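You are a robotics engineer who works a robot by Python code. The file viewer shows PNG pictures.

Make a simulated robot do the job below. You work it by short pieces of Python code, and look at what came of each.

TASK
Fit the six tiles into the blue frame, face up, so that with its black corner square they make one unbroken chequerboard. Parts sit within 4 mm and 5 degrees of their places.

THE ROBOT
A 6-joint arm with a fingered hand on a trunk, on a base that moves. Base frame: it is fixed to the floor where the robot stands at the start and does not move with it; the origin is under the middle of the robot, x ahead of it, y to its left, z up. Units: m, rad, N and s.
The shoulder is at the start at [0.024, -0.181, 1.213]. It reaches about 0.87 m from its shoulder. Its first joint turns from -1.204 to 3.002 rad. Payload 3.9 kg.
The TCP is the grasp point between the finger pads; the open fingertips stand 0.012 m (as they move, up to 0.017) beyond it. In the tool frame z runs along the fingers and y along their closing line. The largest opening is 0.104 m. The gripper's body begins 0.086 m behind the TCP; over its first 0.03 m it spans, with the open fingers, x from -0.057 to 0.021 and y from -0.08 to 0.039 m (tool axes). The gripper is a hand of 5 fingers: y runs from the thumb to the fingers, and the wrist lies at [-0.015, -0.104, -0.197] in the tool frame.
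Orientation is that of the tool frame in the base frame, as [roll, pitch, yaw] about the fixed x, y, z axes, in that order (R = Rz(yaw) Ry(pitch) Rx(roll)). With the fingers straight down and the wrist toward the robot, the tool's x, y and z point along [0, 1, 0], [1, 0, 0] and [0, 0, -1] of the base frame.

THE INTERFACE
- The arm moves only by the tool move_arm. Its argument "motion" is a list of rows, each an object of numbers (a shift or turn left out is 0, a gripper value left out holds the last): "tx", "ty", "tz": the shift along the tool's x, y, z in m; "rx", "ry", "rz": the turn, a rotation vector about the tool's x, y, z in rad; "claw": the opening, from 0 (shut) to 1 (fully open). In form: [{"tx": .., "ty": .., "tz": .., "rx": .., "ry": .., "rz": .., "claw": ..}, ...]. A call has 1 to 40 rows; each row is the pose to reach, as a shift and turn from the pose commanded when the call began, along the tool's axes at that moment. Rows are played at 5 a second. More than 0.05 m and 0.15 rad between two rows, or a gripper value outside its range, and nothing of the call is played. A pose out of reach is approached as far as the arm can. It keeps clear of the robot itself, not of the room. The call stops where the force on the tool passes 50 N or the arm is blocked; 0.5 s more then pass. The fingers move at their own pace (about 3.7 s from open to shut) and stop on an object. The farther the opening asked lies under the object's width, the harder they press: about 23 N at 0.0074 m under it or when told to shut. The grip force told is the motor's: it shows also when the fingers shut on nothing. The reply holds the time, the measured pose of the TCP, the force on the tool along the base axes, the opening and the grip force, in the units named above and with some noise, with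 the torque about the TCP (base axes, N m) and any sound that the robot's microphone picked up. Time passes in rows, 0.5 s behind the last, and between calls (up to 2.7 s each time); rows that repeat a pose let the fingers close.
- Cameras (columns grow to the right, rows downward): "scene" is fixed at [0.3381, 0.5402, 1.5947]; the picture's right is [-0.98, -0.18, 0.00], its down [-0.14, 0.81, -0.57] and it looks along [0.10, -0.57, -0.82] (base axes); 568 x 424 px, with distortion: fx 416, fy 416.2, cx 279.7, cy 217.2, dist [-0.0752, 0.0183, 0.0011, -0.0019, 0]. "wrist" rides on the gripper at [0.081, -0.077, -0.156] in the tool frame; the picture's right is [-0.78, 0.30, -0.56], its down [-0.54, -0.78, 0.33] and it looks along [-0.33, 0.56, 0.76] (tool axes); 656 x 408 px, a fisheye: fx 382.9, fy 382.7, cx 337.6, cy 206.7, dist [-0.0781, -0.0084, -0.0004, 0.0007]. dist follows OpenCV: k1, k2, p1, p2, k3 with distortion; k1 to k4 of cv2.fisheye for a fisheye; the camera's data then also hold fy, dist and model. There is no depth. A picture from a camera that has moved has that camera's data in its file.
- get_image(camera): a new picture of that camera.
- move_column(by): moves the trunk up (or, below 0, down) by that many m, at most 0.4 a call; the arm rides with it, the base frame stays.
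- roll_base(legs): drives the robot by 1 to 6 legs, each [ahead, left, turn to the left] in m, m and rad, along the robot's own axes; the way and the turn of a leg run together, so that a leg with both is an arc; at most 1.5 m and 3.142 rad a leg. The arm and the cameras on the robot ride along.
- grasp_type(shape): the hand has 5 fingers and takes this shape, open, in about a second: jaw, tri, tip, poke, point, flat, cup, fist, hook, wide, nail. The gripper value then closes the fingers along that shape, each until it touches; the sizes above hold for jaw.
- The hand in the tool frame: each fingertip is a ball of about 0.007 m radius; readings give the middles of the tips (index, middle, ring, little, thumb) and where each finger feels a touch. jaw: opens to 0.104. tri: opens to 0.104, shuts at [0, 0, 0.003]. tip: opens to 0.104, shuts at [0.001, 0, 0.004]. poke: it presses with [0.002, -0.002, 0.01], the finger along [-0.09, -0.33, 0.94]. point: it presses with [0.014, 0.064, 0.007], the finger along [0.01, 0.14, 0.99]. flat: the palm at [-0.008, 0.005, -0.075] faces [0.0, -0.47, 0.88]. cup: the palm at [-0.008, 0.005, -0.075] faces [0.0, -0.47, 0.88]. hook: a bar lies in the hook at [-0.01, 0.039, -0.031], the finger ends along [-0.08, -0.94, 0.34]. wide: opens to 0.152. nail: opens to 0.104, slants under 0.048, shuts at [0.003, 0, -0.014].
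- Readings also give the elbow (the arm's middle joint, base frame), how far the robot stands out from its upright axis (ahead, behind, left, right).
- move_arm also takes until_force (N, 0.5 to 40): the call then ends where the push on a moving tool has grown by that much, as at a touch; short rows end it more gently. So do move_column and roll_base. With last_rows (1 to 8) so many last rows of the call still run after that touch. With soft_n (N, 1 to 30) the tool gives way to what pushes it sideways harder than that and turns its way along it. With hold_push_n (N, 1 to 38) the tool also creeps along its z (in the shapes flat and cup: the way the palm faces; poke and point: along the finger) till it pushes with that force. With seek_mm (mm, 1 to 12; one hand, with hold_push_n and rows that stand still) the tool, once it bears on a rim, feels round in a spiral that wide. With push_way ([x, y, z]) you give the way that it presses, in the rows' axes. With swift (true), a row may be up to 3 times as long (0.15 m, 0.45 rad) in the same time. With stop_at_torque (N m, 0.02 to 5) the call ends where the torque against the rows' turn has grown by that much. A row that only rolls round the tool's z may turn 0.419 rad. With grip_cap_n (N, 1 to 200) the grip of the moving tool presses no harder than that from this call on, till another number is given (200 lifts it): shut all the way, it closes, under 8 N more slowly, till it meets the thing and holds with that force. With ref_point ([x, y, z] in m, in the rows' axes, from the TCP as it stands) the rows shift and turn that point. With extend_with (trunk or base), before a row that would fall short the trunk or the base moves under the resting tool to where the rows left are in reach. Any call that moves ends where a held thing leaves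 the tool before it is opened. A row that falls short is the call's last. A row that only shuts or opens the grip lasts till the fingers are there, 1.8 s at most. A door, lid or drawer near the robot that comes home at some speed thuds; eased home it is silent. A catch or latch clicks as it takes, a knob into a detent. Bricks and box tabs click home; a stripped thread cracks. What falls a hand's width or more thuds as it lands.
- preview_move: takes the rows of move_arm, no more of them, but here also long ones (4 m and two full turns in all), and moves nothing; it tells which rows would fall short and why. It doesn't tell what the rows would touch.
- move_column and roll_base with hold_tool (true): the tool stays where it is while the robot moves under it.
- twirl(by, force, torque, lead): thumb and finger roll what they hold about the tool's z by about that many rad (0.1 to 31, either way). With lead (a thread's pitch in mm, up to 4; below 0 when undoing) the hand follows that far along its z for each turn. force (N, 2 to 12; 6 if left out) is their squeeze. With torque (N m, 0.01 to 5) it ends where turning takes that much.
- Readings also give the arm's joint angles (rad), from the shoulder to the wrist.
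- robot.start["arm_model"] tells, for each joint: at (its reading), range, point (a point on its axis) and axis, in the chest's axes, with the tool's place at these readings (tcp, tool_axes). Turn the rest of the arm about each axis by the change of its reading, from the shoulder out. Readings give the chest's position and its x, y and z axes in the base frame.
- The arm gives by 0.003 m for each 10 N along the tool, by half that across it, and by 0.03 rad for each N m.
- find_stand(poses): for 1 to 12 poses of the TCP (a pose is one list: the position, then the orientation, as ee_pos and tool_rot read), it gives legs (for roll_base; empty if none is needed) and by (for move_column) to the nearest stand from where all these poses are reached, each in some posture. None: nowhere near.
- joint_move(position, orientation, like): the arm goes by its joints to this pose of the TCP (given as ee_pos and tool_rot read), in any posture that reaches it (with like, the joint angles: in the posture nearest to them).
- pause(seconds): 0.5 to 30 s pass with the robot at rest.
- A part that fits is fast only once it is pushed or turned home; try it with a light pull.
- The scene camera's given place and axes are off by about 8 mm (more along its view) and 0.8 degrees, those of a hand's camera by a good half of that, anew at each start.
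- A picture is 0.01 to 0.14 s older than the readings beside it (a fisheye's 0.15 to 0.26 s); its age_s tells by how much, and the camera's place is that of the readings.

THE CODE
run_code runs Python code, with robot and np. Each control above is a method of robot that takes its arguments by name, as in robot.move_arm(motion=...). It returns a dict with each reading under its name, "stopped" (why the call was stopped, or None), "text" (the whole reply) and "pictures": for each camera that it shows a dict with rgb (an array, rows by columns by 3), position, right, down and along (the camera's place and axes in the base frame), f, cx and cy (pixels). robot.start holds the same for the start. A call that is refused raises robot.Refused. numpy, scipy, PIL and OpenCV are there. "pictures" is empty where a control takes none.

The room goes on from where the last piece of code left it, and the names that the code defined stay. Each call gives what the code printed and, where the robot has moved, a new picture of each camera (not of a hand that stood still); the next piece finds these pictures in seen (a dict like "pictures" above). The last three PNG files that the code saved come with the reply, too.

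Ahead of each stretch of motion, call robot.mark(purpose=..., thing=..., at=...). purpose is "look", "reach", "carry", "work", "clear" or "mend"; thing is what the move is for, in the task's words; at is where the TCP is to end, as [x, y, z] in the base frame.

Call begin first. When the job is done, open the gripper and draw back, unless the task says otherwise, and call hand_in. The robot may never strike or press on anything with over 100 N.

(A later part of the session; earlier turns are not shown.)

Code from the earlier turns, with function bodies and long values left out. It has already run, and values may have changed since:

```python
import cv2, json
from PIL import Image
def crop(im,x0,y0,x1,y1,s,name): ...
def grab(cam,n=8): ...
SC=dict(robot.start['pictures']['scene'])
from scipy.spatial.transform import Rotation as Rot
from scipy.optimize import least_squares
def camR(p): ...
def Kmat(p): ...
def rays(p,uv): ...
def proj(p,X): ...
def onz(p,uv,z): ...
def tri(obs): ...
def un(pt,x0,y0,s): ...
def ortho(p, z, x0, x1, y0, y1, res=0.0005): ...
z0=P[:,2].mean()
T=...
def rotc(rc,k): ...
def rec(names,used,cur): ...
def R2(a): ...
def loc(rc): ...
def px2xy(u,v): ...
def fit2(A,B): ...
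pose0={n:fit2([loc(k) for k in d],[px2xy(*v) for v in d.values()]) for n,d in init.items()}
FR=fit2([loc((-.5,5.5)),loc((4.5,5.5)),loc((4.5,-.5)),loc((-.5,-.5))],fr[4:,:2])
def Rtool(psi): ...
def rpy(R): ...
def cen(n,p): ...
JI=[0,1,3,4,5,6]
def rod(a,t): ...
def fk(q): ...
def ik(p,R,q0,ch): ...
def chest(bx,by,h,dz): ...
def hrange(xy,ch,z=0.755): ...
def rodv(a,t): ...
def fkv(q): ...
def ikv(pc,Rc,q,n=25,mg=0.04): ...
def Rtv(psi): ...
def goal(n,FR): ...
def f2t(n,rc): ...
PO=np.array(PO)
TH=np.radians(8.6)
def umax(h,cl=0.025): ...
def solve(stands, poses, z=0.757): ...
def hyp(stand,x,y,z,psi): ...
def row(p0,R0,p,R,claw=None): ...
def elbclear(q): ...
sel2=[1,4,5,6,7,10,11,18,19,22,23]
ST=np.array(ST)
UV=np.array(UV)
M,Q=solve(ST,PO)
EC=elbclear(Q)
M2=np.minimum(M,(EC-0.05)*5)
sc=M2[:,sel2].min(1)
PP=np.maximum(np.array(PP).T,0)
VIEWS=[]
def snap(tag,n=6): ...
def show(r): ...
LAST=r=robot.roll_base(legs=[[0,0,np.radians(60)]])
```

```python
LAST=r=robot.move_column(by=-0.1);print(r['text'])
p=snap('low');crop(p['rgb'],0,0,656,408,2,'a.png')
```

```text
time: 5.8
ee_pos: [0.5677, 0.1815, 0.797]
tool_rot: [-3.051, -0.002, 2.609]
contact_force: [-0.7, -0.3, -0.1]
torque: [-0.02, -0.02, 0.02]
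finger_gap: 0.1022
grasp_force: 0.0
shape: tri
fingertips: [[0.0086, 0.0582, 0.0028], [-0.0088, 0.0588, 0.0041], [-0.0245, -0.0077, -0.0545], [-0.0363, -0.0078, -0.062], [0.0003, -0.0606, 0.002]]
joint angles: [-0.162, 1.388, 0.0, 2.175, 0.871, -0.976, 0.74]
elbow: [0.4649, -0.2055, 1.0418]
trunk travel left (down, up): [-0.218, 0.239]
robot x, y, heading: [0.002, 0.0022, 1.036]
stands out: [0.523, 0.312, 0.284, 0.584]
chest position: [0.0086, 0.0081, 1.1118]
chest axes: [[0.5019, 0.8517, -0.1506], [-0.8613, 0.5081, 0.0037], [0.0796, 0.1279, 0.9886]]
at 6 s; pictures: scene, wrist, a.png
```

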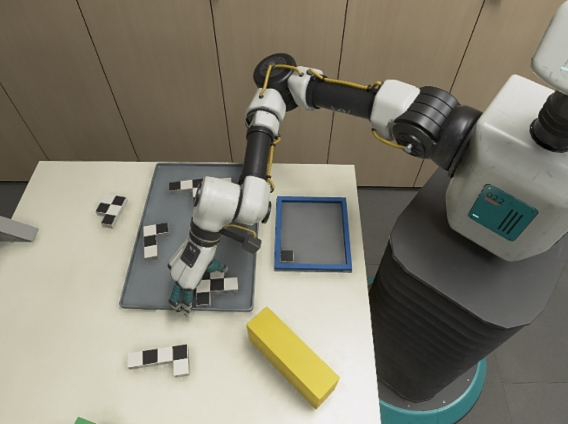

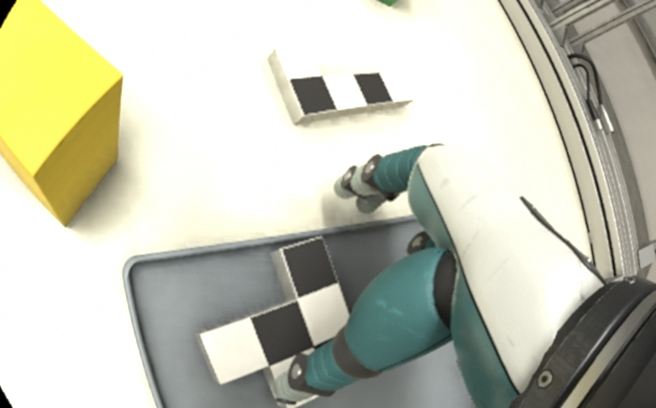

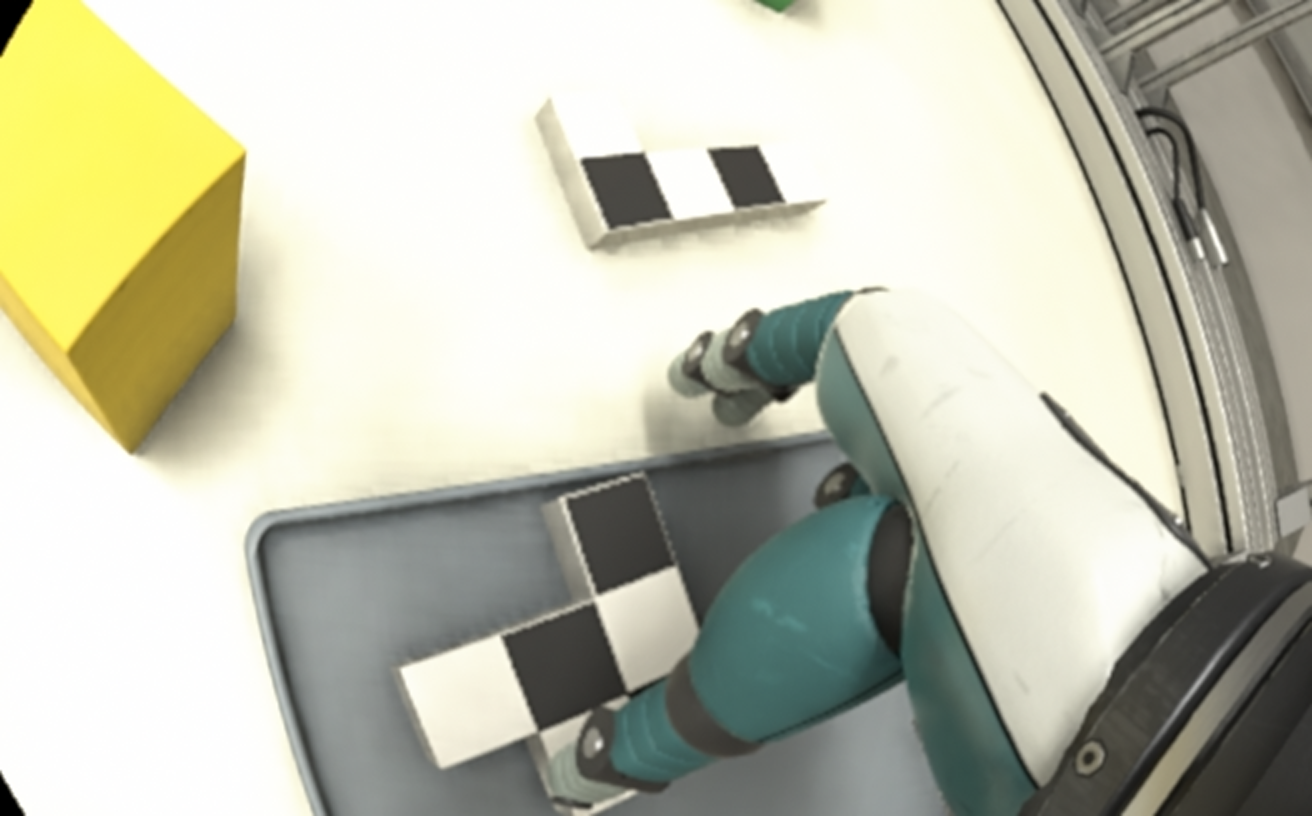

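```python
crop(p['rgb'],180,210,400,408,5,'a.png');crop(p['rgb'],250,30,430,230,5,'b.png')
def tpose(r): return np.array(r['ee_pos']),Rot.from_euler('xyz',r['tool_rot']).as_matrix()
for v in VIEWS:
    tp,tR=tpose(v['r']);print(v['tag'],(tR.T@(v['position']-tp)).round(4),(tR.T@camR(v)).T.round(4).tolist())
    print(proj(v,tp+np.array(v['r']['fingertips'])[[0,1,4]]@tR.T).round(1).tolist())
```

```text
start [ 0.0803 -0.0791 -0.1566] [[-0.7762, 0.2972, -0.556], [-0.5351, -0.7769, 0.3318], [-0.3333, 0.5551, 0.7621]]
[[351.1, 180.1], [372.3, 196.5], [294.8, 381.6]]
turn [ 0.0805 -0.078  -0.1547] [[-0.777, 0.2953, -0.556], [-0.5344, -0.7762, 0.3345], [-0.3328, 0.557, 0.7609]]
[[352.5, 181.3], [373.8, 197.7], [294.2, 387.5]]
low [ 0.0811 -0.0788 -0.1566] [[-0.7759, 0.2951, -0.5575], [-0.5346, -0.7768, 0.3329], [-0.3348, 0.5563, 0.7605]]
[[351.1, 181.5], [372.2, 197.8], [293.1, 385.5]]
at 6 s; pictures: a.png, b.png
```

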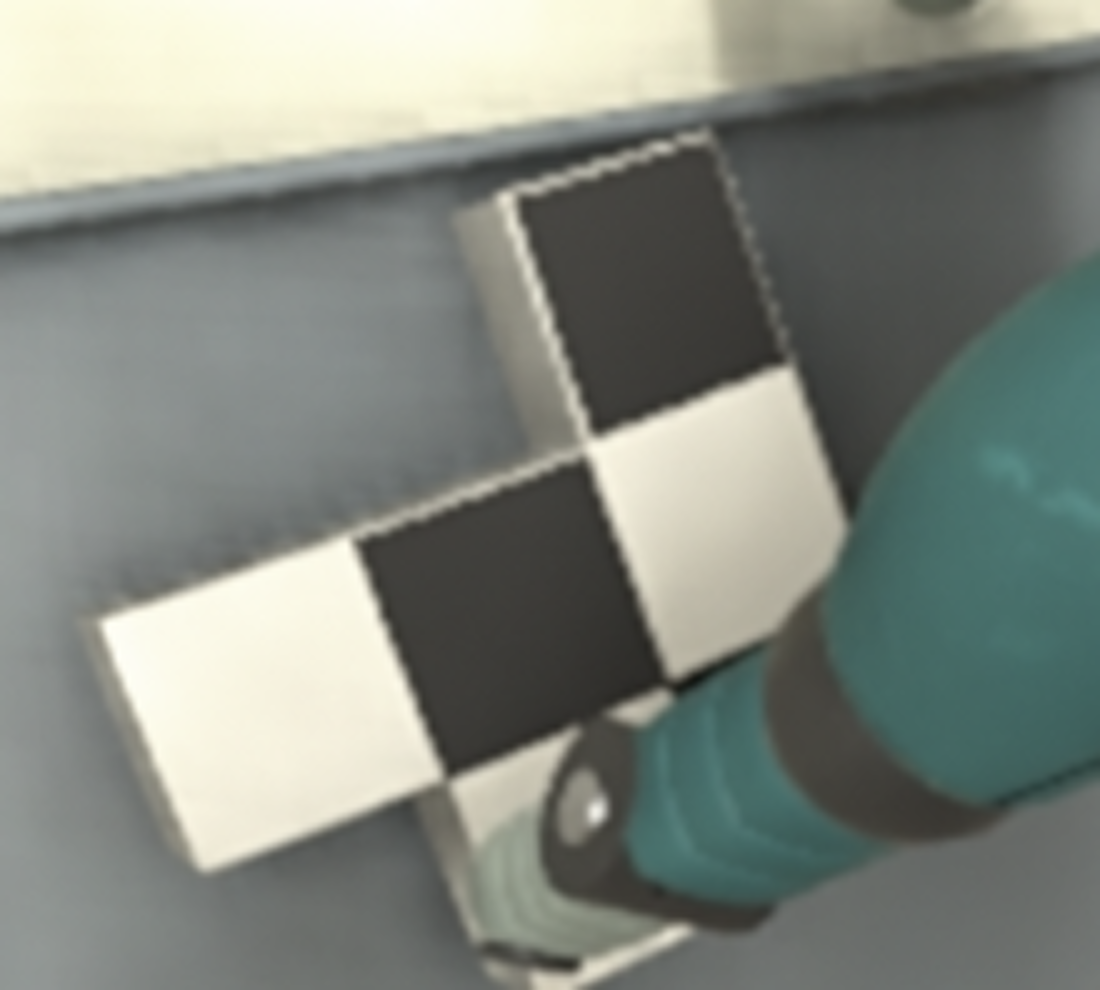

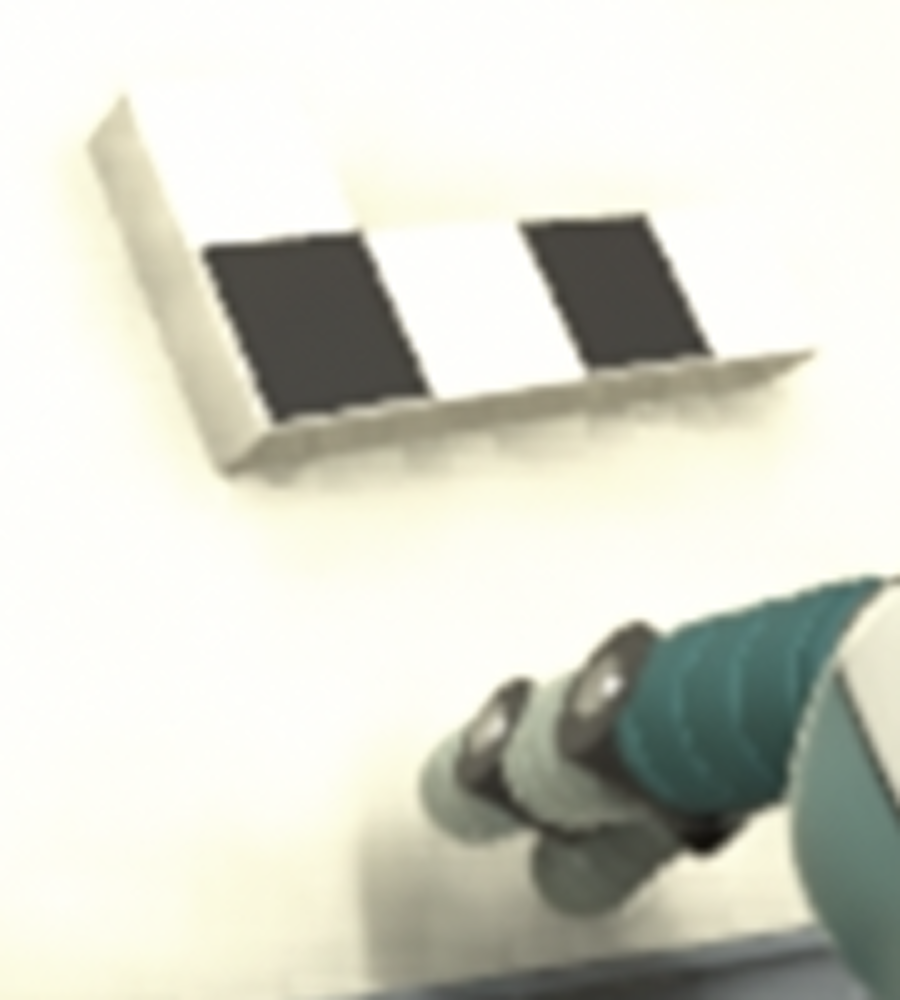

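```python
from scipy.ndimage import map_coordinates,gaussian_filter
HANDPOLY=np.array([(656,272),(600,280),(575,245),(528,192),(512,192),(468,141),(425,141),(404,170),(404,250),(375,268),(345,320),(350,385),(400,375),(452,345),(470,408),(656,408)])
def handmask(v):
    m=np.zeros(v['rgb'].shape[:2],np.uint8)
    if v['model']!='fisheye': return v.get('mask',m)
    cv2.fillPoly(m,[HANDPOLY],1)
    tp,tR=tpose(v['r']);t=proj(v,tp+np.array(v['r']['fingertips'])[[0,1,4]]@tR.T)+[-3,4]
    f=lambda a:tuple(int(x) for x in a)
    cv2.line(m,f(t[0]),(425,160),1,36);cv2.line(m,f(t[0]+[22,-12]),(425,165),1,44);cv2.line(m,f(t[1]),(420,190),1,32)
    cv2.line(m,f(t[2]),(400,305),1,40);cv2.line(m,f(t[2]*.5+np.array([400,305])*.5),(400,305),1,64)
    return m
def corr(v,d):
    w=dict(v);R=camR(v);w['position']=v['position']+R@d[:3];R=R@cv2.Rodrigues(np.array(d[3:6],float))[0]
    w['right'],w['down'],w['along']=R.T;return w
def blackpts(cells,ns=7):
    # rows: cell-unit xy, outward normal, white neighbour flag
    out=[]
    for rc,b in cells.items():
        if not b: continue
        for n in [(1,0),(-1,0),(0,1),(0,-1)]:
            nb=(rc[0]-n[0],rc[1]-n[1]) in cells
            for s in np.linspace(-.34,.34,ns):
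                out.append([-rc[0]+.5*n[0]-s*n[1],-rc[1]+.5*n[1]+s*n[0],n[0],n[1],nb])
    return np.array(out,float)
def place(E,pose,z,cs,ins):
    xy=(E[:,:2]*cs-E[:,2:4]*ins)@R2(pose[2]).T+pose[:2];n=E[:,2:4]@R2(pose[2]).T
    return np.c_[xy,np.full(len(E),z)],np.c_[n,np.zeros(len(E))]
def detect(v,cam,X,N,rng=3.,chan=None,sign=1,ming=8,dark=True,up=np.array([0,0,1.])):
    if 'm' not in v: v['m']=handmask(v);v['g']=gaussian_filter(v['rgb'].mean(2),0.5)
    g=v['g'] if chan is None else chan
    u=proj(cam,X);tn=proj(cam,X+1e-3*np.cross(up,N))-u;tn/=np.linalg.norm(tn,axis=1)[:,None]
    n=np.c_[tn[:,1],-tn[:,0]];n*=np.sign(((proj(cam,X+1e-3*N)-u)*n).sum(1))[:,None]
    s=np.arange(-rng-3,rng+3.01,.25);H,W=g.shape
    pr=0
    for o in (-1,0,1):
        q=u[:,None]+n[:,None]*s[None,:,None]+o*tn[:,None];pr=pr+map_coordinates(g,[q[...,1],q[...,0]],order=1,mode='nearest')/3
    gr=np.zeros_like(pr);gr[:,2:-2]=(pr[:,4:]-pr[:,:-4])*sign
    w=gr*np.exp(-.5*(s/(rng*1.0))**2)*(np.abs(s)<=rng);k=np.clip(w.argmax(1),12,len(s)-13);i=np.arange(len(k))
    for it in range(3): k=np.clip(k+np.argmax([gr[i,k-1],gr[i,k],gr[i,k+1]],0)-1,11,len(s)-12)
    ww=np.maximum(np.stack([gr[i,k+j] for j in range(-5,6)],1)-.5*gr[i,k][:,None],0)+1e-9
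    off=s[k]+(ww*np.arange(-5,6)*.25).sum(1)/ww.sum(1);d=u+n*off[:,None]
    ok=(gr[i,k]>ming)&(np.abs(off)<rng)&(d[:,0]>4)&(d[:,0]<W-5)&(d[:,1]>4)&(d[:,1]<H-5)&((X-cam['position'])@cam['along']>0)
    if v['model']=='fisheye': ok&=np.hypot(d[:,0]-v['cx'],d[:,1]-v['cy'])<372
    if dark: ok&=pr[i,k-9]<95
    ok&=v['m'][np.clip(d[:,1],0,H-1).astype(int),np.clip(d[:,0],0,W-1).astype(int)]==0
    return d,n,ok
BE={n:blackpts(t) for n,t in T.items()};BE['K']=blackpts({(0,0):1})
SC['tag']='scene';SC['objs']=list(T)+['K']
VIEWS[0]['objs']=['U','V'];VIEWS[1]['objs']=['F','L5','L4'];VIEWS[2]['objs']=['F','L5']
PAR={'he':np.zeros(6),'scene':np.zeros(6),'cs':np.array([.03]),'ins':np.array([.0005]),'bias':np.zeros(2),'ztab':np.array([.752]),'ztray':np.array([.755]),'zfr':np.array([.755]),'K':FR.copy()}
for n in T: PAR[n]=pose0[n].copy()
for n in ('P','L5'): PAR[n][:2]=onz(SC,proj(SC,np.r_[pose0[n][:2],z0]),.752)[0,:2]
ZK={'P':'ztab','L5':'ztab','K':'zfr','U':'ztray','V':'ztray','F':'ztray','L4':'ztray'}
def camof(v,P):
    if v['model']!='fisheye': return corr(v,P['scene'])
    return corr(v,P['he']+P.get('v'+v['tag'],0))
def overlay(v,P,name,s=2,box=None):
    box=box or (0,0,v['rgb'].shape[1],v['rgb'].shape[0])
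    im=cv2.resize(np.clip(v['rgb'][box[1]:box[3],box[0]:box[2]],0,255).astype(np.uint8),None,fx=s,fy=s,interpolation=cv2.INTER_CUBIC);cam=camof(v,P)
    for n in v['objs']:
        X,N=place(BE[n],P[n],P[ZK[n]][0],P['cs'][0],P['ins'][0])
        for u in (proj(cam,X)-box[:2]+.5)*s-.5: cv2.circle(im,(int(round(u[0])),int(round(u[1]))),1,(255,0,0),-1)
    Image.fromarray(im).save(name)
overlay(VIEWS[1],PAR,'a.png');overlay(VIEWS[2],PAR,'b.png');overlay(SC,PAR,'c.png',4,(80,150,380,400))
```

```text
at 6 s; pictures: a.png, b.png, c.png
```

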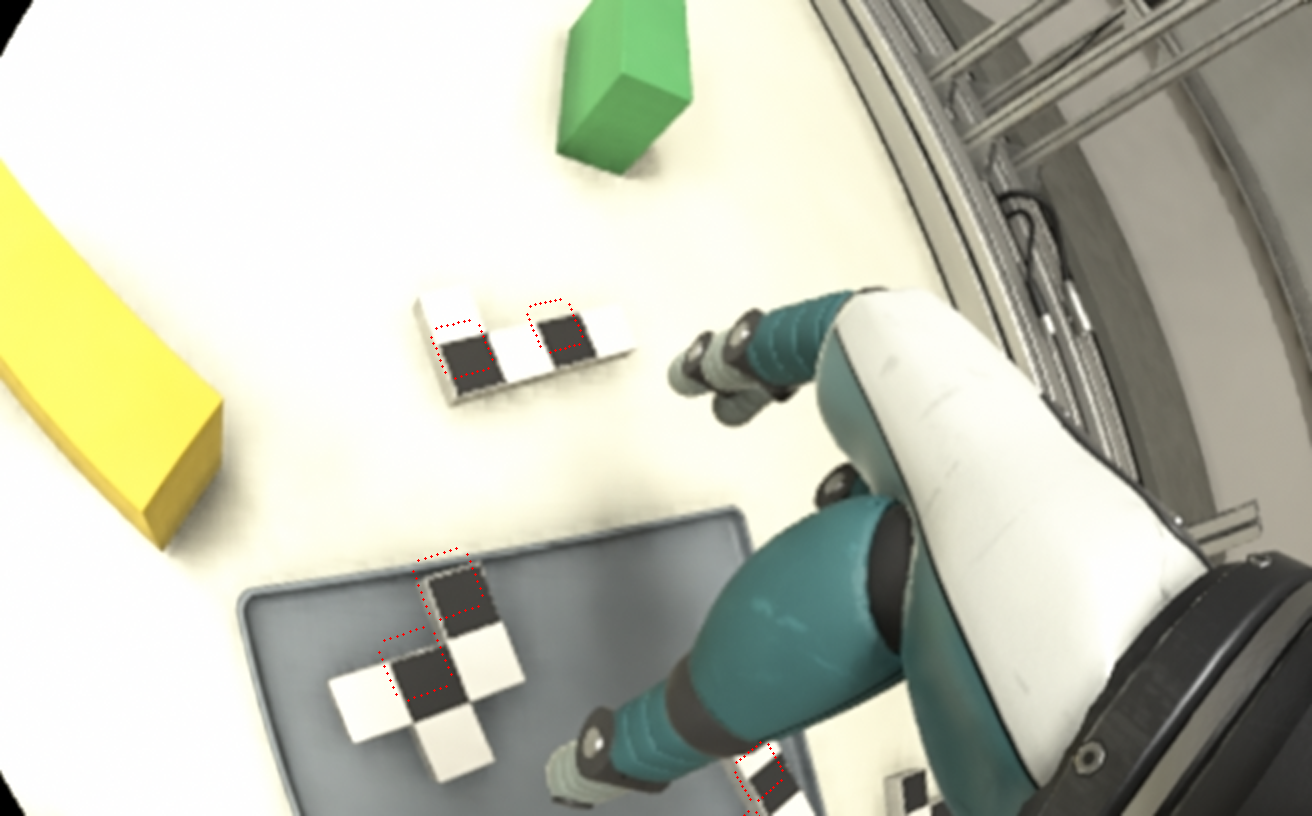

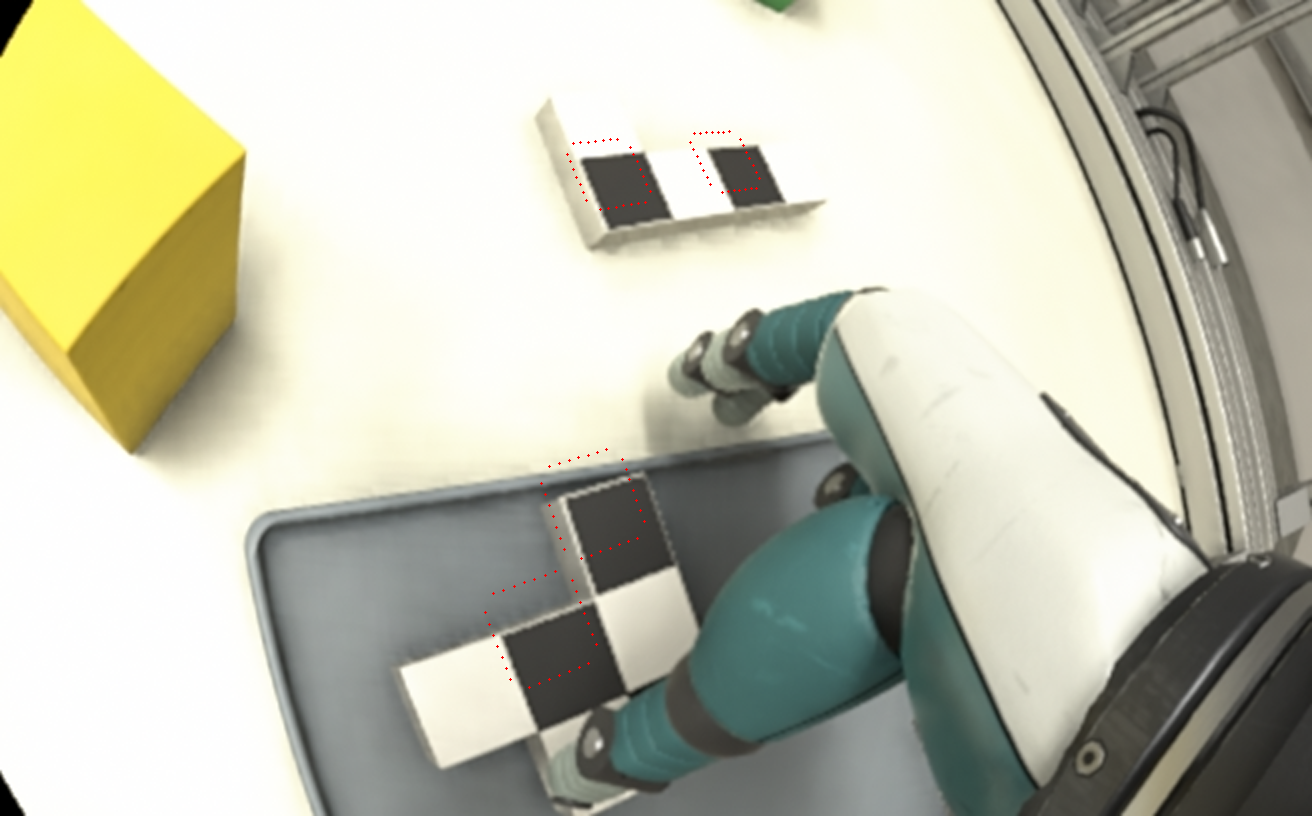

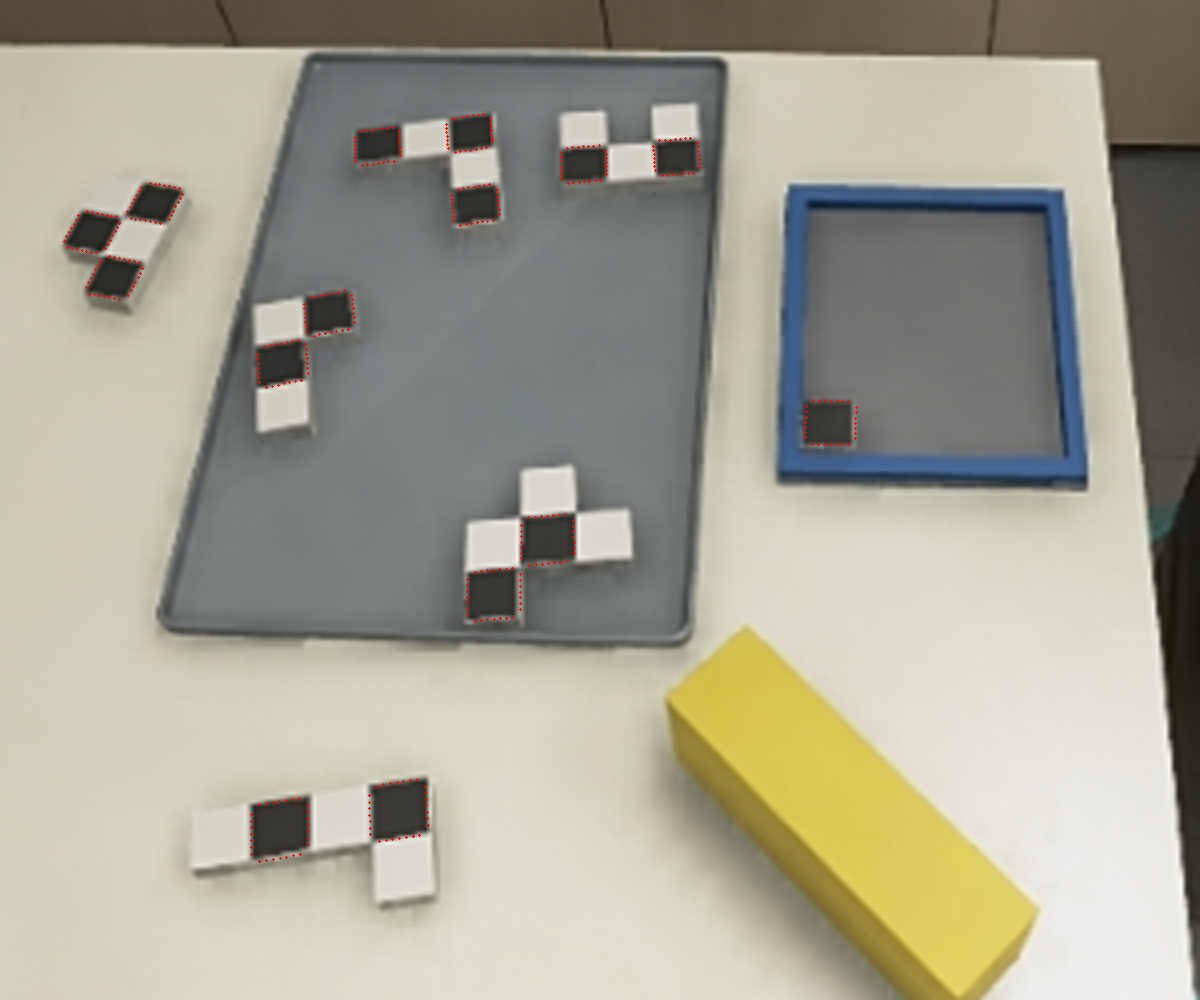

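```python
def coarse(v,cam,n,pose,z,rng=0.012,dth=0.05):
    if 'm' not in v: v['m']=handmask(v);v['g']=gaussian_filter(v['rgb'].mean(2),0.5)
    best=(-1e9,pose);E=BE[n];H,W=v['g'].shape
    d=np.arange(-rng,rng+1e-6,0.001);DX,DY=[a.ravel() for a in np.meshgrid(d,d)];Dd=np.c_[DX,DY,0*DX]
    for a in np.arange(-dth,dth+1e-6,0.025):
        X,N=place(E,pose+[0,0,a],z,PAR['cs'][0],.0005);val=[];ok=True
        for sg in (-1,1):
            u=proj(cam,((X+sg*0.0015*N)[None]+Dd[:,None]).reshape(-1,3))
            val.append(np.minimum(map_coordinates(v['g'],[u[:,1],u[:,0]],order=1,mode='nearest'),150))
            ok=ok&(u[:,0]>0)&(u[:,0]<W-1)&(u[:,1]>0)&(u[:,1]<H-1)&(v['m'][np.clip(u[:,1],0,H-1).astype(int),np.clip(u[:,0],0,W-1).astype(int)]==0)
        sc=((val[1]-val[0])*ok).reshape(len(Dd),-1).sum(1);k=sc.argmax()
        if sc[k]>best[0]: best=(sc[k],pose+[DX[k],DY[k],a])
    return best[1]
def localfit(v,n,pose=None,z=None,rng=0.012,cam=None,dth=0.05):
    cam=cam or camof(v,PAR);pose=PAR[n] if pose is None else pose;z=PAR[ZK[n]][0] if z is None else z;cs=PAR['cs'][0];ins=PAR['ins'][0]
    pose=coarse(v,cam,n,pose,z,rng,dth);bias=PAR['bias'][int(v['model']=='fisheye')]
    for rg in ([4,3,2] if v['model']=='fisheye' else [2,1.5,1.5]):
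        X,N=place(BE[n],pose,z,cs,ins);d,nn,ok=detect(v,cam,X,N,rg)
        if ok.sum()<8: return None
        E=BE[n][ok];d=d[ok];nn=nn[ok];p1=pose.copy()
        s=least_squares(lambda p:np.r_[((proj(cam,place(E,p,z,cs,ins)[0])-d)*nn).sum(1)+bias,(p-p1)*[50,50,5]],pose,loss='soft_l1',f_scale=.4,x_scale=[1e-3,1e-3,1e-2]);pose=s.x
    return dict(v=v,n=n,E=E,d=d,nn=nn,pose=pose,rms=np.sqrt(np.mean(s.fun**2)))
OBS={}
def addobs(v,rng=0.012):
    if v['model']=='fisheye': PAR.setdefault('v'+v['tag'],np.zeros(6))
    for n in v['objs']:
        o=localfit(v,n,rng=rng)
        if o: OBS[v['tag'],n]=o
PRI={'he':(0,np.r_[[.004]*3,[.008]*3]),'scene':(0,np.r_[.008,.008,.015,[.014]*3]),'cs':(.03,.001),'ins':(.0005,.0005),'bias':(0,.3)}
VS=np.r_[[.0008]*3,[.0015]*3]
EXTRA=[]
def resid(P,split=False):
    out={};cams={}
    for k,o in OBS.items():
        v=o['v'];n=o['n']
        if v['tag'] not in cams: cams[v['tag']]=camof(v,P)
        X,_=place(o['E'],P[o.get('key',n)],P[o.get('zk',ZK[n])][0],P['cs'][0],P['ins'][0])
        out[k]=(((proj(cams[v['tag']],X)-o['d'])*o['nn']).sum(1)+P['bias'][int(v['model']=='fisheye')])
    for f in EXTRA: out.update(f(P))
    if split: return out
    r=np.concatenate(list(out.values()))/0.4;r=np.sign(r)*np.sqrt(2*(np.sqrt(1+r*r)-1))*0.6
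    pr=[(P[k]-m)/s for k,(m,s) in PRI.items()]+[P[k]/VS for k in P if k[0]=='v']
    return np.concatenate([r]+pr)
def bundle(verbose=True):
    keys=list(PAR);sz=np.cumsum([0]+[len(PAR[k]) for k in keys]);up=lambda x:{k:x[sz[i]:sz[i+1]] for i,k in enumerate(keys)}
    x0=np.concatenate([PAR[k] for k in keys])
    s=least_squares(lambda x:np.r_[resid(up(x)),(x-x0)*2],x0,x_scale='jac',max_nfev=20);PAR.update(up(s.x))
    sd=up(np.sqrt(np.diag(np.linalg.inv(s.jac.T@s.jac))))
    if verbose:
        for k in keys: print(k,PAR[k].round(4),'+-',sd[k].round(4))
        print({k:(len(r),round(float(np.sqrt(np.mean(r**2))),2)) for k,r in resid(PAR,True).items()})
for v in [SC]+VIEWS: addobs(v,0.014 if v is not SC else .004)
bundle(False)
for v in [SC]+VIEWS: addobs(v,.002)
bundle()
```

```text
he [-0.0021 -0.0034 -0.002  -0.0007 -0.0085  0.0025] +- [0.003  0.0028 0.0035 0.004  0.0035 0.0041]
scene [-0.0066 -0.0016  0.0131  0.0081  0.0091 -0.0025] +- [0.0051 0.0051 0.006  0.0047 0.0052 0.0051]
cs [0.0293] +- [0.0002]
ins [0.0006] +- [0.0001]
bias [-0.1468 -0.2844] +- [0.058  0.1115]
ztab [0.7649] +- [0.0042]
ztray [0.7696] +- [0.0042]
zfr [0.7626] +- [0.0196]
K [0.4066 0.0545 0.1769] +- [0.0031 0.0113 0.0472]
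V [ 0.7014 -0.0377  0.3383] +- [0.0045 0.0036 0.0083]
U [ 0.588  -0.1003  0.2756] +- [0.0038 0.0031 0.008 ]
L4 [0.7139 0.1027 0.4015] +- [0.0045 0.0038 0.0148]
F [0.564  0.1926 0.2759] +- [0.0035 0.0033 0.0064]
L5 [0.6519 0.3685 0.3386] +- [0.0042 0.0043 0.0063]
P [ 0.8785  0.0318 -0.0302] +- [0.0056 0.0046 0.0117]
vstart [ 0.0001 -0.0002 -0.0002  0.0002 -0.      0.0002] +- [0.0008 0.0008 0.0008 0.0014 0.0015 0.0015]
vturn [-0.0001  0.0003 -0.0004 -0.0006  0.0001 -0.    ] +- [0.0007 0.0006 0.0007 0.0013 0.0014 0.0013]
vlow [-0.0001 -0.0002  0.0005  0.0003 -0.0004 -0.0001] +- [0.0006 0.0006 0.0007 0.0014 0.0014 0.0013]
{('scene', 'V'): (84, 0.26), ('scene', 'U'): (56, 0.3), ('scene', 'L4'): (56, 0.24), ('scene', 'F'): (56, 0.44), ('scene', 'L5'): (56, 0.27), ('scene', 'P'): (84, 0.18), ('scene', 'K'): (28, 0.07), ('start', 'U'): (56, 0.13), ('start', 'V'): (44, 0.2), ('turn', 'F'): (56, 0.53), ('turn', 'L5'): (56, 0.36), ('turn', 'L4'): (23, 0.53), ('low', 'F'): (56, 0.82), ('low', 'L5'): (56, 0.37)}
at 6 s; pictures: none, as the robot has not moved
```

```python
R_=resid(PAR,True)
for k in [('low','F'),('turn','F'),('low','L5'),('turn','L5'),('start','U'),('scene','F')]:
    o=OBS[k];print(k,o['rms'].round(2))
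    for i in range(0,56,7): print('  ',o['E'][i+3],R_[k][i:i+7].round(1))
overlay(VIEWS[2],PAR,'a.png',8,(240,225,360,375))
```

```text
('low', 'F') 0.86
   [0.5 0.  1.  0.  0. ] [1.1 1.1 1.  1.1 1.  1.1 1.1]
   [-0.5  0.  -1.   0.   0. ] [1.3 1.2 1.1 0.9 0.8 0.8 0.9]
   [0.  0.5 0.  1.  0. ] [-0.2 -0.2 -0.1 -0.1 -0.   0.   0. ]
   [ 0.  -0.5  0.  -1.   1. ] [ 0.2  0.   0.1 -0.   0.2 -0.1  0.1]
   [-0.5 -1.   1.   0.   1. ] [-0.5 -0.4 -0.7 -0.8 -0.8 -0.7 -0.7]
   [-1.5 -1.  -1.   0.   1. ] [-1.5 -1.6 -1.7 -1.6 -1.6 -1.7 -1.7]
   [-1.  -0.5  0.   1.   0. ] [-0.   0.1 -0.1  0.1 -0.1  0.2 -0. ]
   [-1.  -1.5  0.  -1.   1. ] [-0.1 -0.2 -0.2 -0.  -0.1  0.2 -0.2]
('turn', 'F') 0.53
   [0.5 0.  1.  0.  0. ] [ 0.3  0.1  0.2  0.3 -0.2  0.1  0.8]
   [-0.5  0.  -1.   0.   0. ] [1.1 0.9 0.9 1.1 1.1 0.8 0.9]
   [0.  0.5 0.  1.  0. ] [ 0.1  0.3  0.2  0.1  0.1  0.1 -0. ]
   [ 0.  -0.5  0.  -1.   1. ] [0.  0.2 0.2 0.1 0.2 0.3 0.1]
   [-0.5 -1.   1.   0.   1. ] [-0.2 -0.4 -0.4 -0.5 -0.6 -0.5 -0.5]
   [-1.5 -1.  -1.   0.   1. ] [-0.8 -1.  -0.9 -0.8 -0.9 -1.  -1. ]
   [-1.  -0.5  0.   1.   0. ] [ 0.1  0.5  0.2  0.2 -0.1  0.1 -0.2]
   [-1.  -1.5  0.  -1.   1. ] [-0.1 -0.1 -0.1 -0.  -0.  -0.  -0. ]
('low', 'L5') 0.43
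   [-0.5 -1.   1.   0.   1. ] [-0.5 -0.5 -0.6 -0.5 -0.7 -0.5 -0.5]
   [-1.5 -1.  -1.   0.   1. ] [-0.4 -0.4 -0.3 -0.4 -0.4 -0.4 -0.4]
   [-1.  -0.5  0.   1.   0. ] [0.3 0.5 0.6 0.4 0.3 0.3 0.5]
   [-1.  -1.5  0.  -1.   0. ] [0.4 0.1 0.6 0.5 0.2 0.5 0.7]
   [-2.5 -1.   1.   0.   1. ] [-0.1 -0.2 -0.1 -0.1 -0.1 -0.1 -0.2]
   [-3.5 -1.  -1.   0.   0. ] [-0.1 -0.2 -0.2 -0.  -0.1  0.1 -0. ]
   [-3.  -0.5  0.   1.   1. ] [-0.1 -0.3 -0.2 -0.1  0.1  0.  -0.2]
   [-3.  -1.5  0.  -1.   0. ] [-0.2 -0.4 -0.7 -0.1 -0.4  0.3 -0.1]
('turn', 'L5') 0.36
   [-0.5 -1.   1.   0.   1. ] [-0.6 -0.4 -0.4 -0.3 -0.6 -0.5 -0.4]
   [-1.5 -1.  -1.   0.   1. ] [-0.5 -0.3 -0.4 -0.6 -0.5 -0.4 -0.3]
   [-1.  -0.5  0.   1.   0. ] [0.5 0.4 0.7 0.6 0.4 0.4 0.6]
   [-1.  -1.5  0.  -1.   0. ] [0.7 0.3 0.1 0.5 0.3 0.7 0.4]
   [-2.5 -1.   1.   0.   1. ] [-0.1  0.1  0.1 -0.1 -0.   0.1  0.2]
   [-3.5 -1.  -1.   0.   0. ] [-0.1 -0.2  0.1  0.  -0.1 -0.2  0.2]
   [-3.  -0.5  0.   1.   1. ] [-0.   0.2 -0.1  0.1  0.1 -0.1  0.1]
   [-3.  -1.5  0.  -1.   0. ] [ 0.2  0.   0.4 -0.1  0.3  0.   0.5]
('start', 'U') 0.13
   [0.5 0.  1.  0.  0. ] [-0.3 -0.2 -0.   0.  -0.  -0.2 -0.2]
   [-0.5  0.  -1.   0.   1. ] [-0.2 -0.2 -0.3 -0.2 -0.3 -0.3 -0.2]
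   [0.  0.5 0.  1.  0. ] [ 0.1  0.  -0.1  0.  -0.  -0.2 -0.2]
   [ 0.  -0.5  0.  -1.   1. ] [-0.  -0.1  0.   0.1  0.1 -0.  -0.1]
   [-1.5  0.   1.   0.   1. ] [ 0.1  0.2  0.2  0.1  0.1 -0.  -0. ]
   [-2.5  0.  -1.   0.   0. ] [0.1 0.1 0.1 0.1 0.1 0.  0.1]
   [-2.   0.5  0.   1.   0. ] [ 0.1  0.   0.2 -0.  -0.1  0.1  0. ]
   [-2.  -0.5  0.  -1.   1. ] [-0.1 -0.  -0.  -0.1  0.   0.1  0. ]
('scene', 'F') 0.42
   [0.5 0.  1.  0.  0. ] [0.4 0.4 0.4 0.4 0.4 0.1 0.4]
   [-0.5  0.  -1.   0.   0. ] [0.7 0.7 0.7 0.7 0.7 0.7 0.7]
   [0.  0.5 0.  1.  0. ] [-0.4  0.2  0.2  0.1  0.  -0.1 -0.2]
   [ 0.  -0.5  0.  -1.   1. ] [ 0.3  0.2  0.1 -0.   0.1  0.3  0.4]
   [-0.5 -1.   1.   0.   1. ] [-0.  -0.  -0.  -0.1 -0.3 -0.3 -0.4]
   [-1.5 -1.  -1.   0.   1. ] [-0.7 -0.8 -0.8 -0.8 -0.9 -0.9 -1. ]
   [-1.  -0.5  0.   1.   0. ] [ 0.4  0.4  0.3  0.2 -0.  -0.1 -0.1]
   [-1.  -1.5  0.  -1.   1. ] [-0.1 -0.1  0.1  0.2  0.1  0.  -0.1]
at 6 s; pictures: a.png
```

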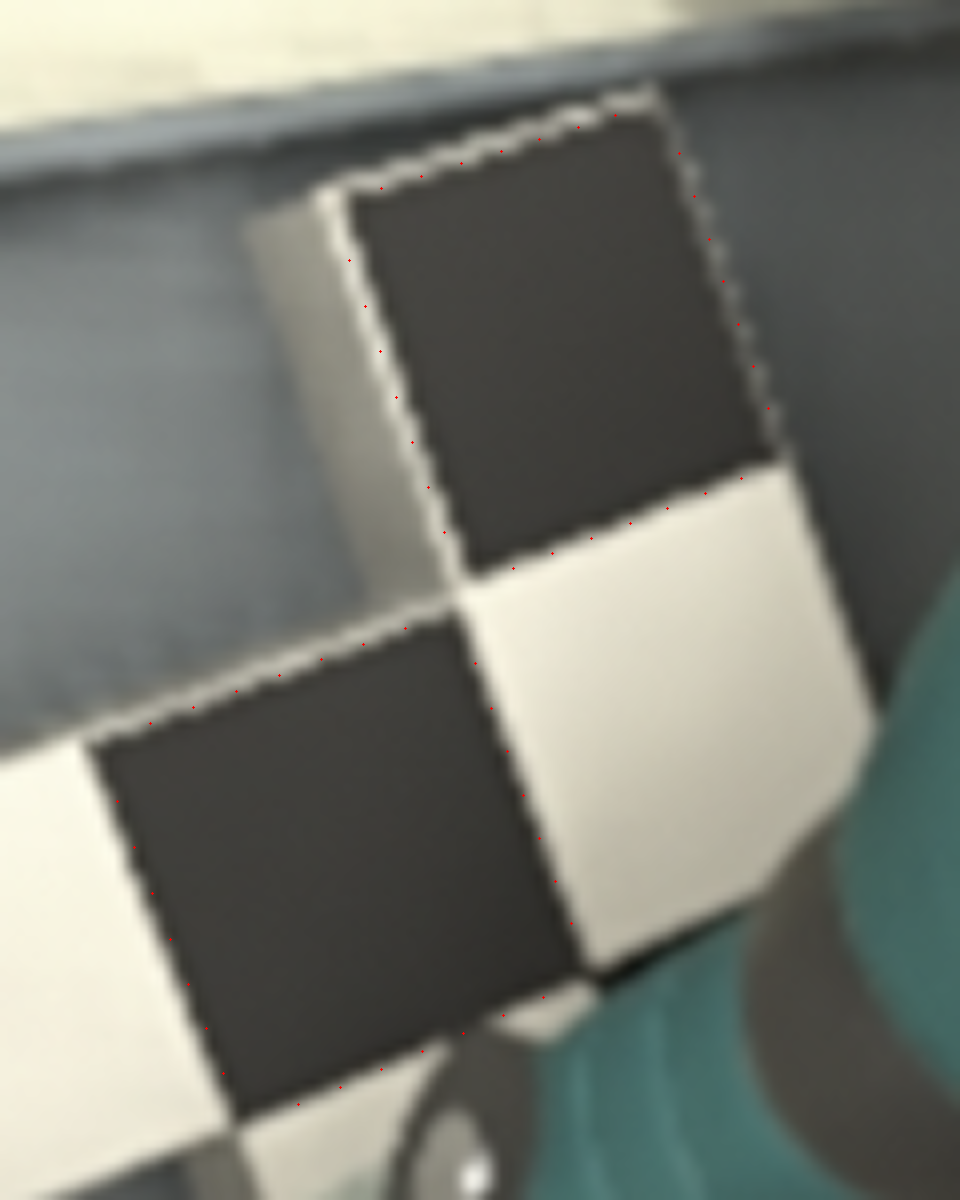

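```python
def place(E,pose,z,cs,ins):
    ins=np.where(E[:,4]==1,ins[1],ins[0])[:,None] if np.ndim(ins) else ins
    xy=(E[:,:2]*cs-E[:,2:4]*ins)@R2(pose[2]).T+pose[:2];n=E[:,2:4]@R2(pose[2]).T
    return np.c_[xy,np.full(len(E),z)],np.c_[n,np.zeros(len(E))]
PAR['ins']=np.array([.001,.0002]);PRI['ins']=(.0005,.001)
def localfit(v,n,pose=None,z=None,rng=0.012,cam=None,dth=0.05):
    cam=cam or camof(v,PAR);pose=PAR[n] if pose is None else pose;z=PAR[ZK[n]][0] if z is None else z;cs=PAR['cs'][0];ins=PAR['ins']
    pose=coarse(v,cam,n,pose,z,rng,dth);bias=PAR['bias'][int(v['model']=='fisheye')]
    for rg in ([4,3,2] if v['model']=='fisheye' else [2,1.5,1.5]):
        X,N=place(BE[n],pose,z,cs,ins);d,nn,ok=detect(v,cam,X,N,rg)
        if ok.sum()<8: return None
        E=BE[n][ok];d=d[ok];nn=nn[ok];p1=pose.copy()
        s=least_squares(lambda p:np.r_[((proj(cam,place(E,p,z,cs,ins)[0])-d)*nn).sum(1)+bias,(p-p1)*[50,50,5]],pose,loss='soft_l1',f_scale=.4,x_scale=[1e-3,1e-3,1e-2]);pose=s.x
    return dict(v=v,n=n,E=E,d=d,nn=nn,pose=pose,rms=np.sqrt(np.mean(s.fun**2)))
def resid(P,split=False):
    out={};cams={}
    for k,o in OBS.items():
        v=o['v'];n=o['n']
        if v['tag'] not in cams: cams[v['tag']]=camof(v,P)
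        X,_=place(o['E'],P[o.get('key',n)],P[o.get('zk',ZK[n])][0],P['cs'][0],P['ins'])
        out[k]=(((proj(cams[v['tag']],X)-o['d'])*o['nn']).sum(1)+P['bias'][int(v['model']=='fisheye')])
    for f in EXTRA: out.update(f(P))
    if split: return out
    r=np.concatenate(list(out.values()))/0.3;r=np.sign(r)*np.sqrt(2*(np.sqrt(1+r*r)-1))*0.6
    pr=[(P[k]-m)/s for k,(m,s) in PRI.items()]+[P[k]/VS for k in P if k[0]=='v']
    return np.concatenate([r]+pr)
def overlay(v,P,name,s=2,box=None,extra=None):
    box=box or (0,0,v['rgb'].shape[1],v['rgb'].shape[0])
    im=cv2.resize(np.clip(v['rgb'][box[1]:box[3],box[0]:box[2]],0,255).astype(np.uint8),None,fx=s,fy=s,interpolation=cv2.INTER_CUBIC);cam=camof(v,P)
    Xs=[place(BE[n],P[n],P[ZK[n]][0],P['cs'][0],P['ins'])[0] for n in v.get('objs',[])]+([] if extra is None else [extra])
    for X in Xs:
        for u in (proj(cam,X)-box[:2]+.5)*s-.5: cv2.circle(im,(int(round(u[0])),int(round(u[1]))),1,(255,0,0),-1)
    Image.fromarray(im).save(name)
bundle(False)
for v in [SC]+VIEWS: addobs(v,.002)
bundle()
for v in VIEWS:
    tp,tR=tpose(v['r']);print(proj(camof(v,PAR),tp+np.array(v['r']['fingertips'])[[0,1,4]]@tR.T).round(1).tolist())
print(un((472,790),250,30,5),un((583,865),250,30,5))
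```

```text
he [-0.0021 -0.0041 -0.002  -0.0046 -0.006   0.0034] +- [0.003  0.0028 0.0034 0.0037 0.0029 0.0041]
scene [-0.0037  0.      0.0138  0.0091  0.0053  0.0019] +- [0.0046 0.0043 0.0058 0.0037 0.0047 0.0048]
cs [0.0298] +- [0.0002]
ins [ 0.0012 -0.    ] +- [0.0001 0.0001]
bias [-0.1872 -0.442 ] +- [0.0439 0.0869]
ztab [0.7644] +- [0.0041]
ztray [0.768] +- [0.0041]
zfr [0.7905] +- [0.0146]
K [0.4054 0.0718 0.1735] +- [0.0028 0.0084 0.0344]
V [ 0.7034 -0.0385  0.3346] +- [0.0044 0.0036 0.0071]
U [ 0.5896 -0.1005  0.2706] +- [0.0037 0.003  0.007 ]
L4 [0.7162 0.1018 0.3904] +- [0.0044 0.0038 0.0112]
F [0.5653 0.1931 0.2687] +- [0.0035 0.0032 0.0056]
L5 [0.6536 0.3691 0.3448] +- [0.0042 0.0042 0.0057]
P [ 0.881   0.0309 -0.0353] +- [0.0054 0.0046 0.0096]
vstart [ 0.     -0.0001  0.      0.      0.0001  0.0001] +- [0.0008 0.0008 0.0008 0.0014 0.0015 0.0014]
vturn [ 0.      0.0003 -0.0006  0.0001 -0.0002  0.0001] +- [0.0006 0.0006 0.0006 0.0013 0.0013 0.0012]
vlow [-0.0002 -0.0003  0.0005 -0.0003 -0.0001 -0.    ] +- [0.0006 0.0006 0.0007 0.0014 0.0014 0.0012]
{('scene', 'V'): (84, 0.2), ('scene', 'U'): (56, 0.27), ('scene', 'L4'): (56, 0.12), ('scene', 'F'): (56, 0.25), ('scene', 'L5'): (56, 0.16), ('scene', 'P'): (83, 0.13), ('scene', 'K'): (28, 0.08), ('start', 'U'): (56, 0.15), ('start', 'V'): (43, 0.15), ('turn', 'F'): (56, 0.17), ('turn', 'L5'): (56, 0.16), ('turn', 'L4'): (22, 0.23), ('low', 'F'): (56, 0.14), ('low', 'L5'): (56, 0.18)}
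[[356.6, 185.8], [377.6, 201.7], [302.6, 385.9]]
[[358.1, 186.4], [379.1, 202.4], [302.3, 390.5]]
[[357.1, 187.2], [378.0, 203.0], [301.3, 390.3]]
(344.0, 187.6) (366.2, 202.6)
at 6 s; pictures: none, as the robot has not moved
```

```python
from scipy.interpolate import CubicSpline,PchipInterpolator
def heading(R): return np.arctan2(R[1,1],R[0,1])
def plan(way,Rend,claw=None,turn=None,vmax=0.04,wmax=0.13,rs=(0,1),n=None,start=None):
    p0,R0=start or tpose(LAST);W=np.array([p0]+[np.array(w,float) for w in way])
    L=np.r_[0,np.cumsum(np.maximum(np.linalg.norm(np.diff(W,axis=0),axis=1),1e-6))];f=PchipInterpolator(L/L[-1],W)
    if turn is None: turn=(heading(Rend)-heading(R0)+np.pi)%(2*np.pi)-np.pi
    rest=Rot.from_matrix((rod([0,0,1],turn)@R0).T@Rend).as_rotvec()
    for N in range(n or 1,41):
        t=np.arange(1,N+1)/N;s=.25*t+.75*(.5-.5*np.cos(np.pi*t));k=np.clip((s-rs[0])/(rs[1]-rs[0]),0,1)
        ps=f(s);Rs=[rod([0,0,1],turn*a)@R0@Rot.from_rotvec(rest*a).as_matrix() for a in k]
        if np.linalg.norm(np.diff(np.r_[[p0],ps],axis=0),axis=1).max()<=vmax and np.diff(np.r_[0,k]).max()*(abs(turn)+np.linalg.norm(rest))<=wmax: break
    return [row(p0,R0,a,b,claw) for a,b in zip(ps,Rs)],ps,Rs
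def curchest(): return np.array(LAST['chest position']),np.array(LAST['chest axes']).T
def checkpath(ps,Rs):
    q=np.array(LAST['joint angles'])[JI];ch=curchest();out=[]
    for a,b in zip(ps,Rs):
        q,e=ik(a,b,q,ch);out.append(np.r_[q,e])
    out=np.array(out);print('q min',out.min(0).round(2),'max',out.max(0).round(3),'end',out[-1].round(2))
def go(rows,**kw):
    global LAST
    pv=robot.preview_move(motion=rows)['text']
    if not pv.startswith('every row'): print('NOT MOVED',pv);return None
    LAST=robot.move_arm(motion=rows,**kw);show(LAST);return LAST
def grip_xy(n,rc,pose=None):
    pose=PAR[n] if pose is None else pose
    return pose[:2]+R2(pose[2])@loc(f2t(n,rc))
g=grip_xy('P',(3.2,.5));print(g)
rows,ps,Rs=plan([[0.62,0.15,0.835],[0.80,0.04,0.84],[g[0],g[1],0.81]],Rtool(PAR['P'][2]),claw=0.76)
checkpath(ps,Rs);print(len(rows))
robot.mark(purpose='reach',thing='P-shaped tile',at=[g[0],g[1],0.764])
if go(rows): p=snap('P1');crop(p['rgb'],0,0,656,408,2,'a.png')
```

```text
[ 0.86478536 -0.00455748]
q min [-0.1   1.1   1.14  0.59 -1.17  0.69  0.  ] max [ 0.449  1.351  2.147  0.989 -1.036  0.936  0.073] end [ 0.45  1.1   1.14  0.59 -1.16  0.76  0.  ]
14
NOT MOVED would fall short: row 1, 2, 3, 4, 5, 6, 7, 8, 9, 10, 11, 12, 13, 14 (row 1: the arm can't take that pose from this posture; short by 0.01 m and 0.035 rad; another posture of the arm reaches the last pose; with extend_with the robot looks for a place from which the rows are in reach)
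fingertips at the last pose, as now bent (base frame): [[0.921, 0.002, 0.808], [0.921, -0.016, 0.807], [0.854, -0.03, 0.866], [0.853, -0.041, 0.873], [0.802, -0.003, 0.809]]
at 6 s; pictures: scene, wrist
```

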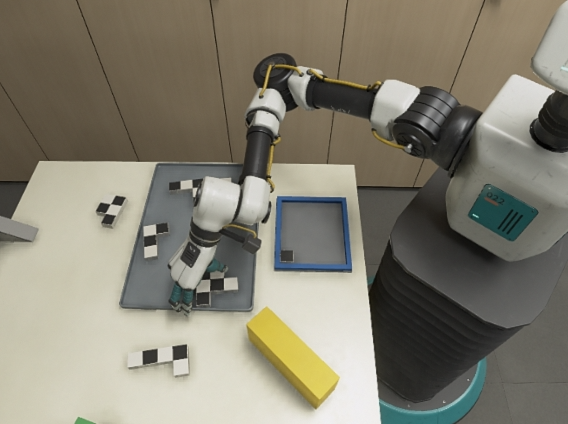

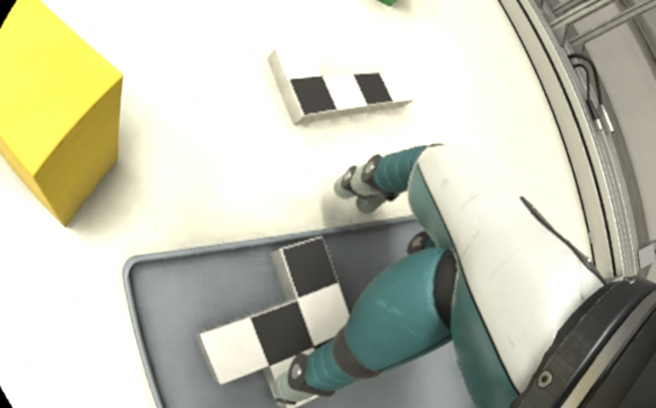

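```python
def fkb(q,ch=None):
    cp,ca=ch or curchest();x,R,_,pt=fk(q);return cp+ca@x,ca@R
qa=np.array(LAST['joint angles'])[JI];print(fkb(qa)[0],LAST['ee_pos'])
qb,e=ik(np.r_[g,0.81],Rtool(PAR['P'][2]),np.array([.45,1.1,1.14,.59,-1.16,.76]),curchest());print(qb,e)
for s in np.linspace(0,1,7):
    x,R=fkb(qa+(qb-qa)*s);print(x.round(3),np.degrees(heading(R)).round(),R[:,2].round(2))
rows,ps,Rs=plan([[0.62,0.19,0.815],[0.78,0.11,0.825],[g[0],g[1],0.81]],Rtool(PAR['P'][2]),claw=0.76)
checkpath(ps,Rs);print(len(rows),robot.preview_move(motion=rows)['text'])
```

```text
[0.5628895  0.18367632 0.80053599] [0.5677, 0.1815, 0.797]
[ 0.44867379  1.09715839  1.13932051  0.59270257 -1.16486484  0.76278904] 9.09704824402703e-06
[0.563 0.184 0.801] 60.0 [-0.04 -0.08 -1.  ]
[0.645 0.171 0.816] 49.0 [ 0.02 -0.05 -1.  ]
[0.716 0.146 0.829] 38.0 [ 0.07 -0.03 -1.  ]
[0.774 0.112 0.836] 27.0 [ 0.09 -0.02 -1.  ]
[0.818 0.072 0.836] 17.0 [ 0.08 -0.02 -1.  ]
[0.849 0.032 0.827] 7.0 [ 0.05 -0.01 -1.  ]
[ 0.865 -0.005  0.81 ] -2.0 [ 0. -0. -1.]
q min [-0.06  1.04  1.14  0.59 -1.33  0.55  0.  ] max [ 0.447  1.269  2.131  0.883 -1.083  0.764  0.   ] end [ 0.45  1.1   1.14  0.59 -1.16  0.76  0.  ]
15 every row is in reach
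fingertips at the last pose, as now bent (base frame): [[0.921, 0.002, 0.808], [0.921, -0.016, 0.807], [0.854, -0.03, 0.866], [0.853, -0.041, 0.873], [0.802, -0.003, 0.809]]
at 6 s; pictures: scene, wrist
```

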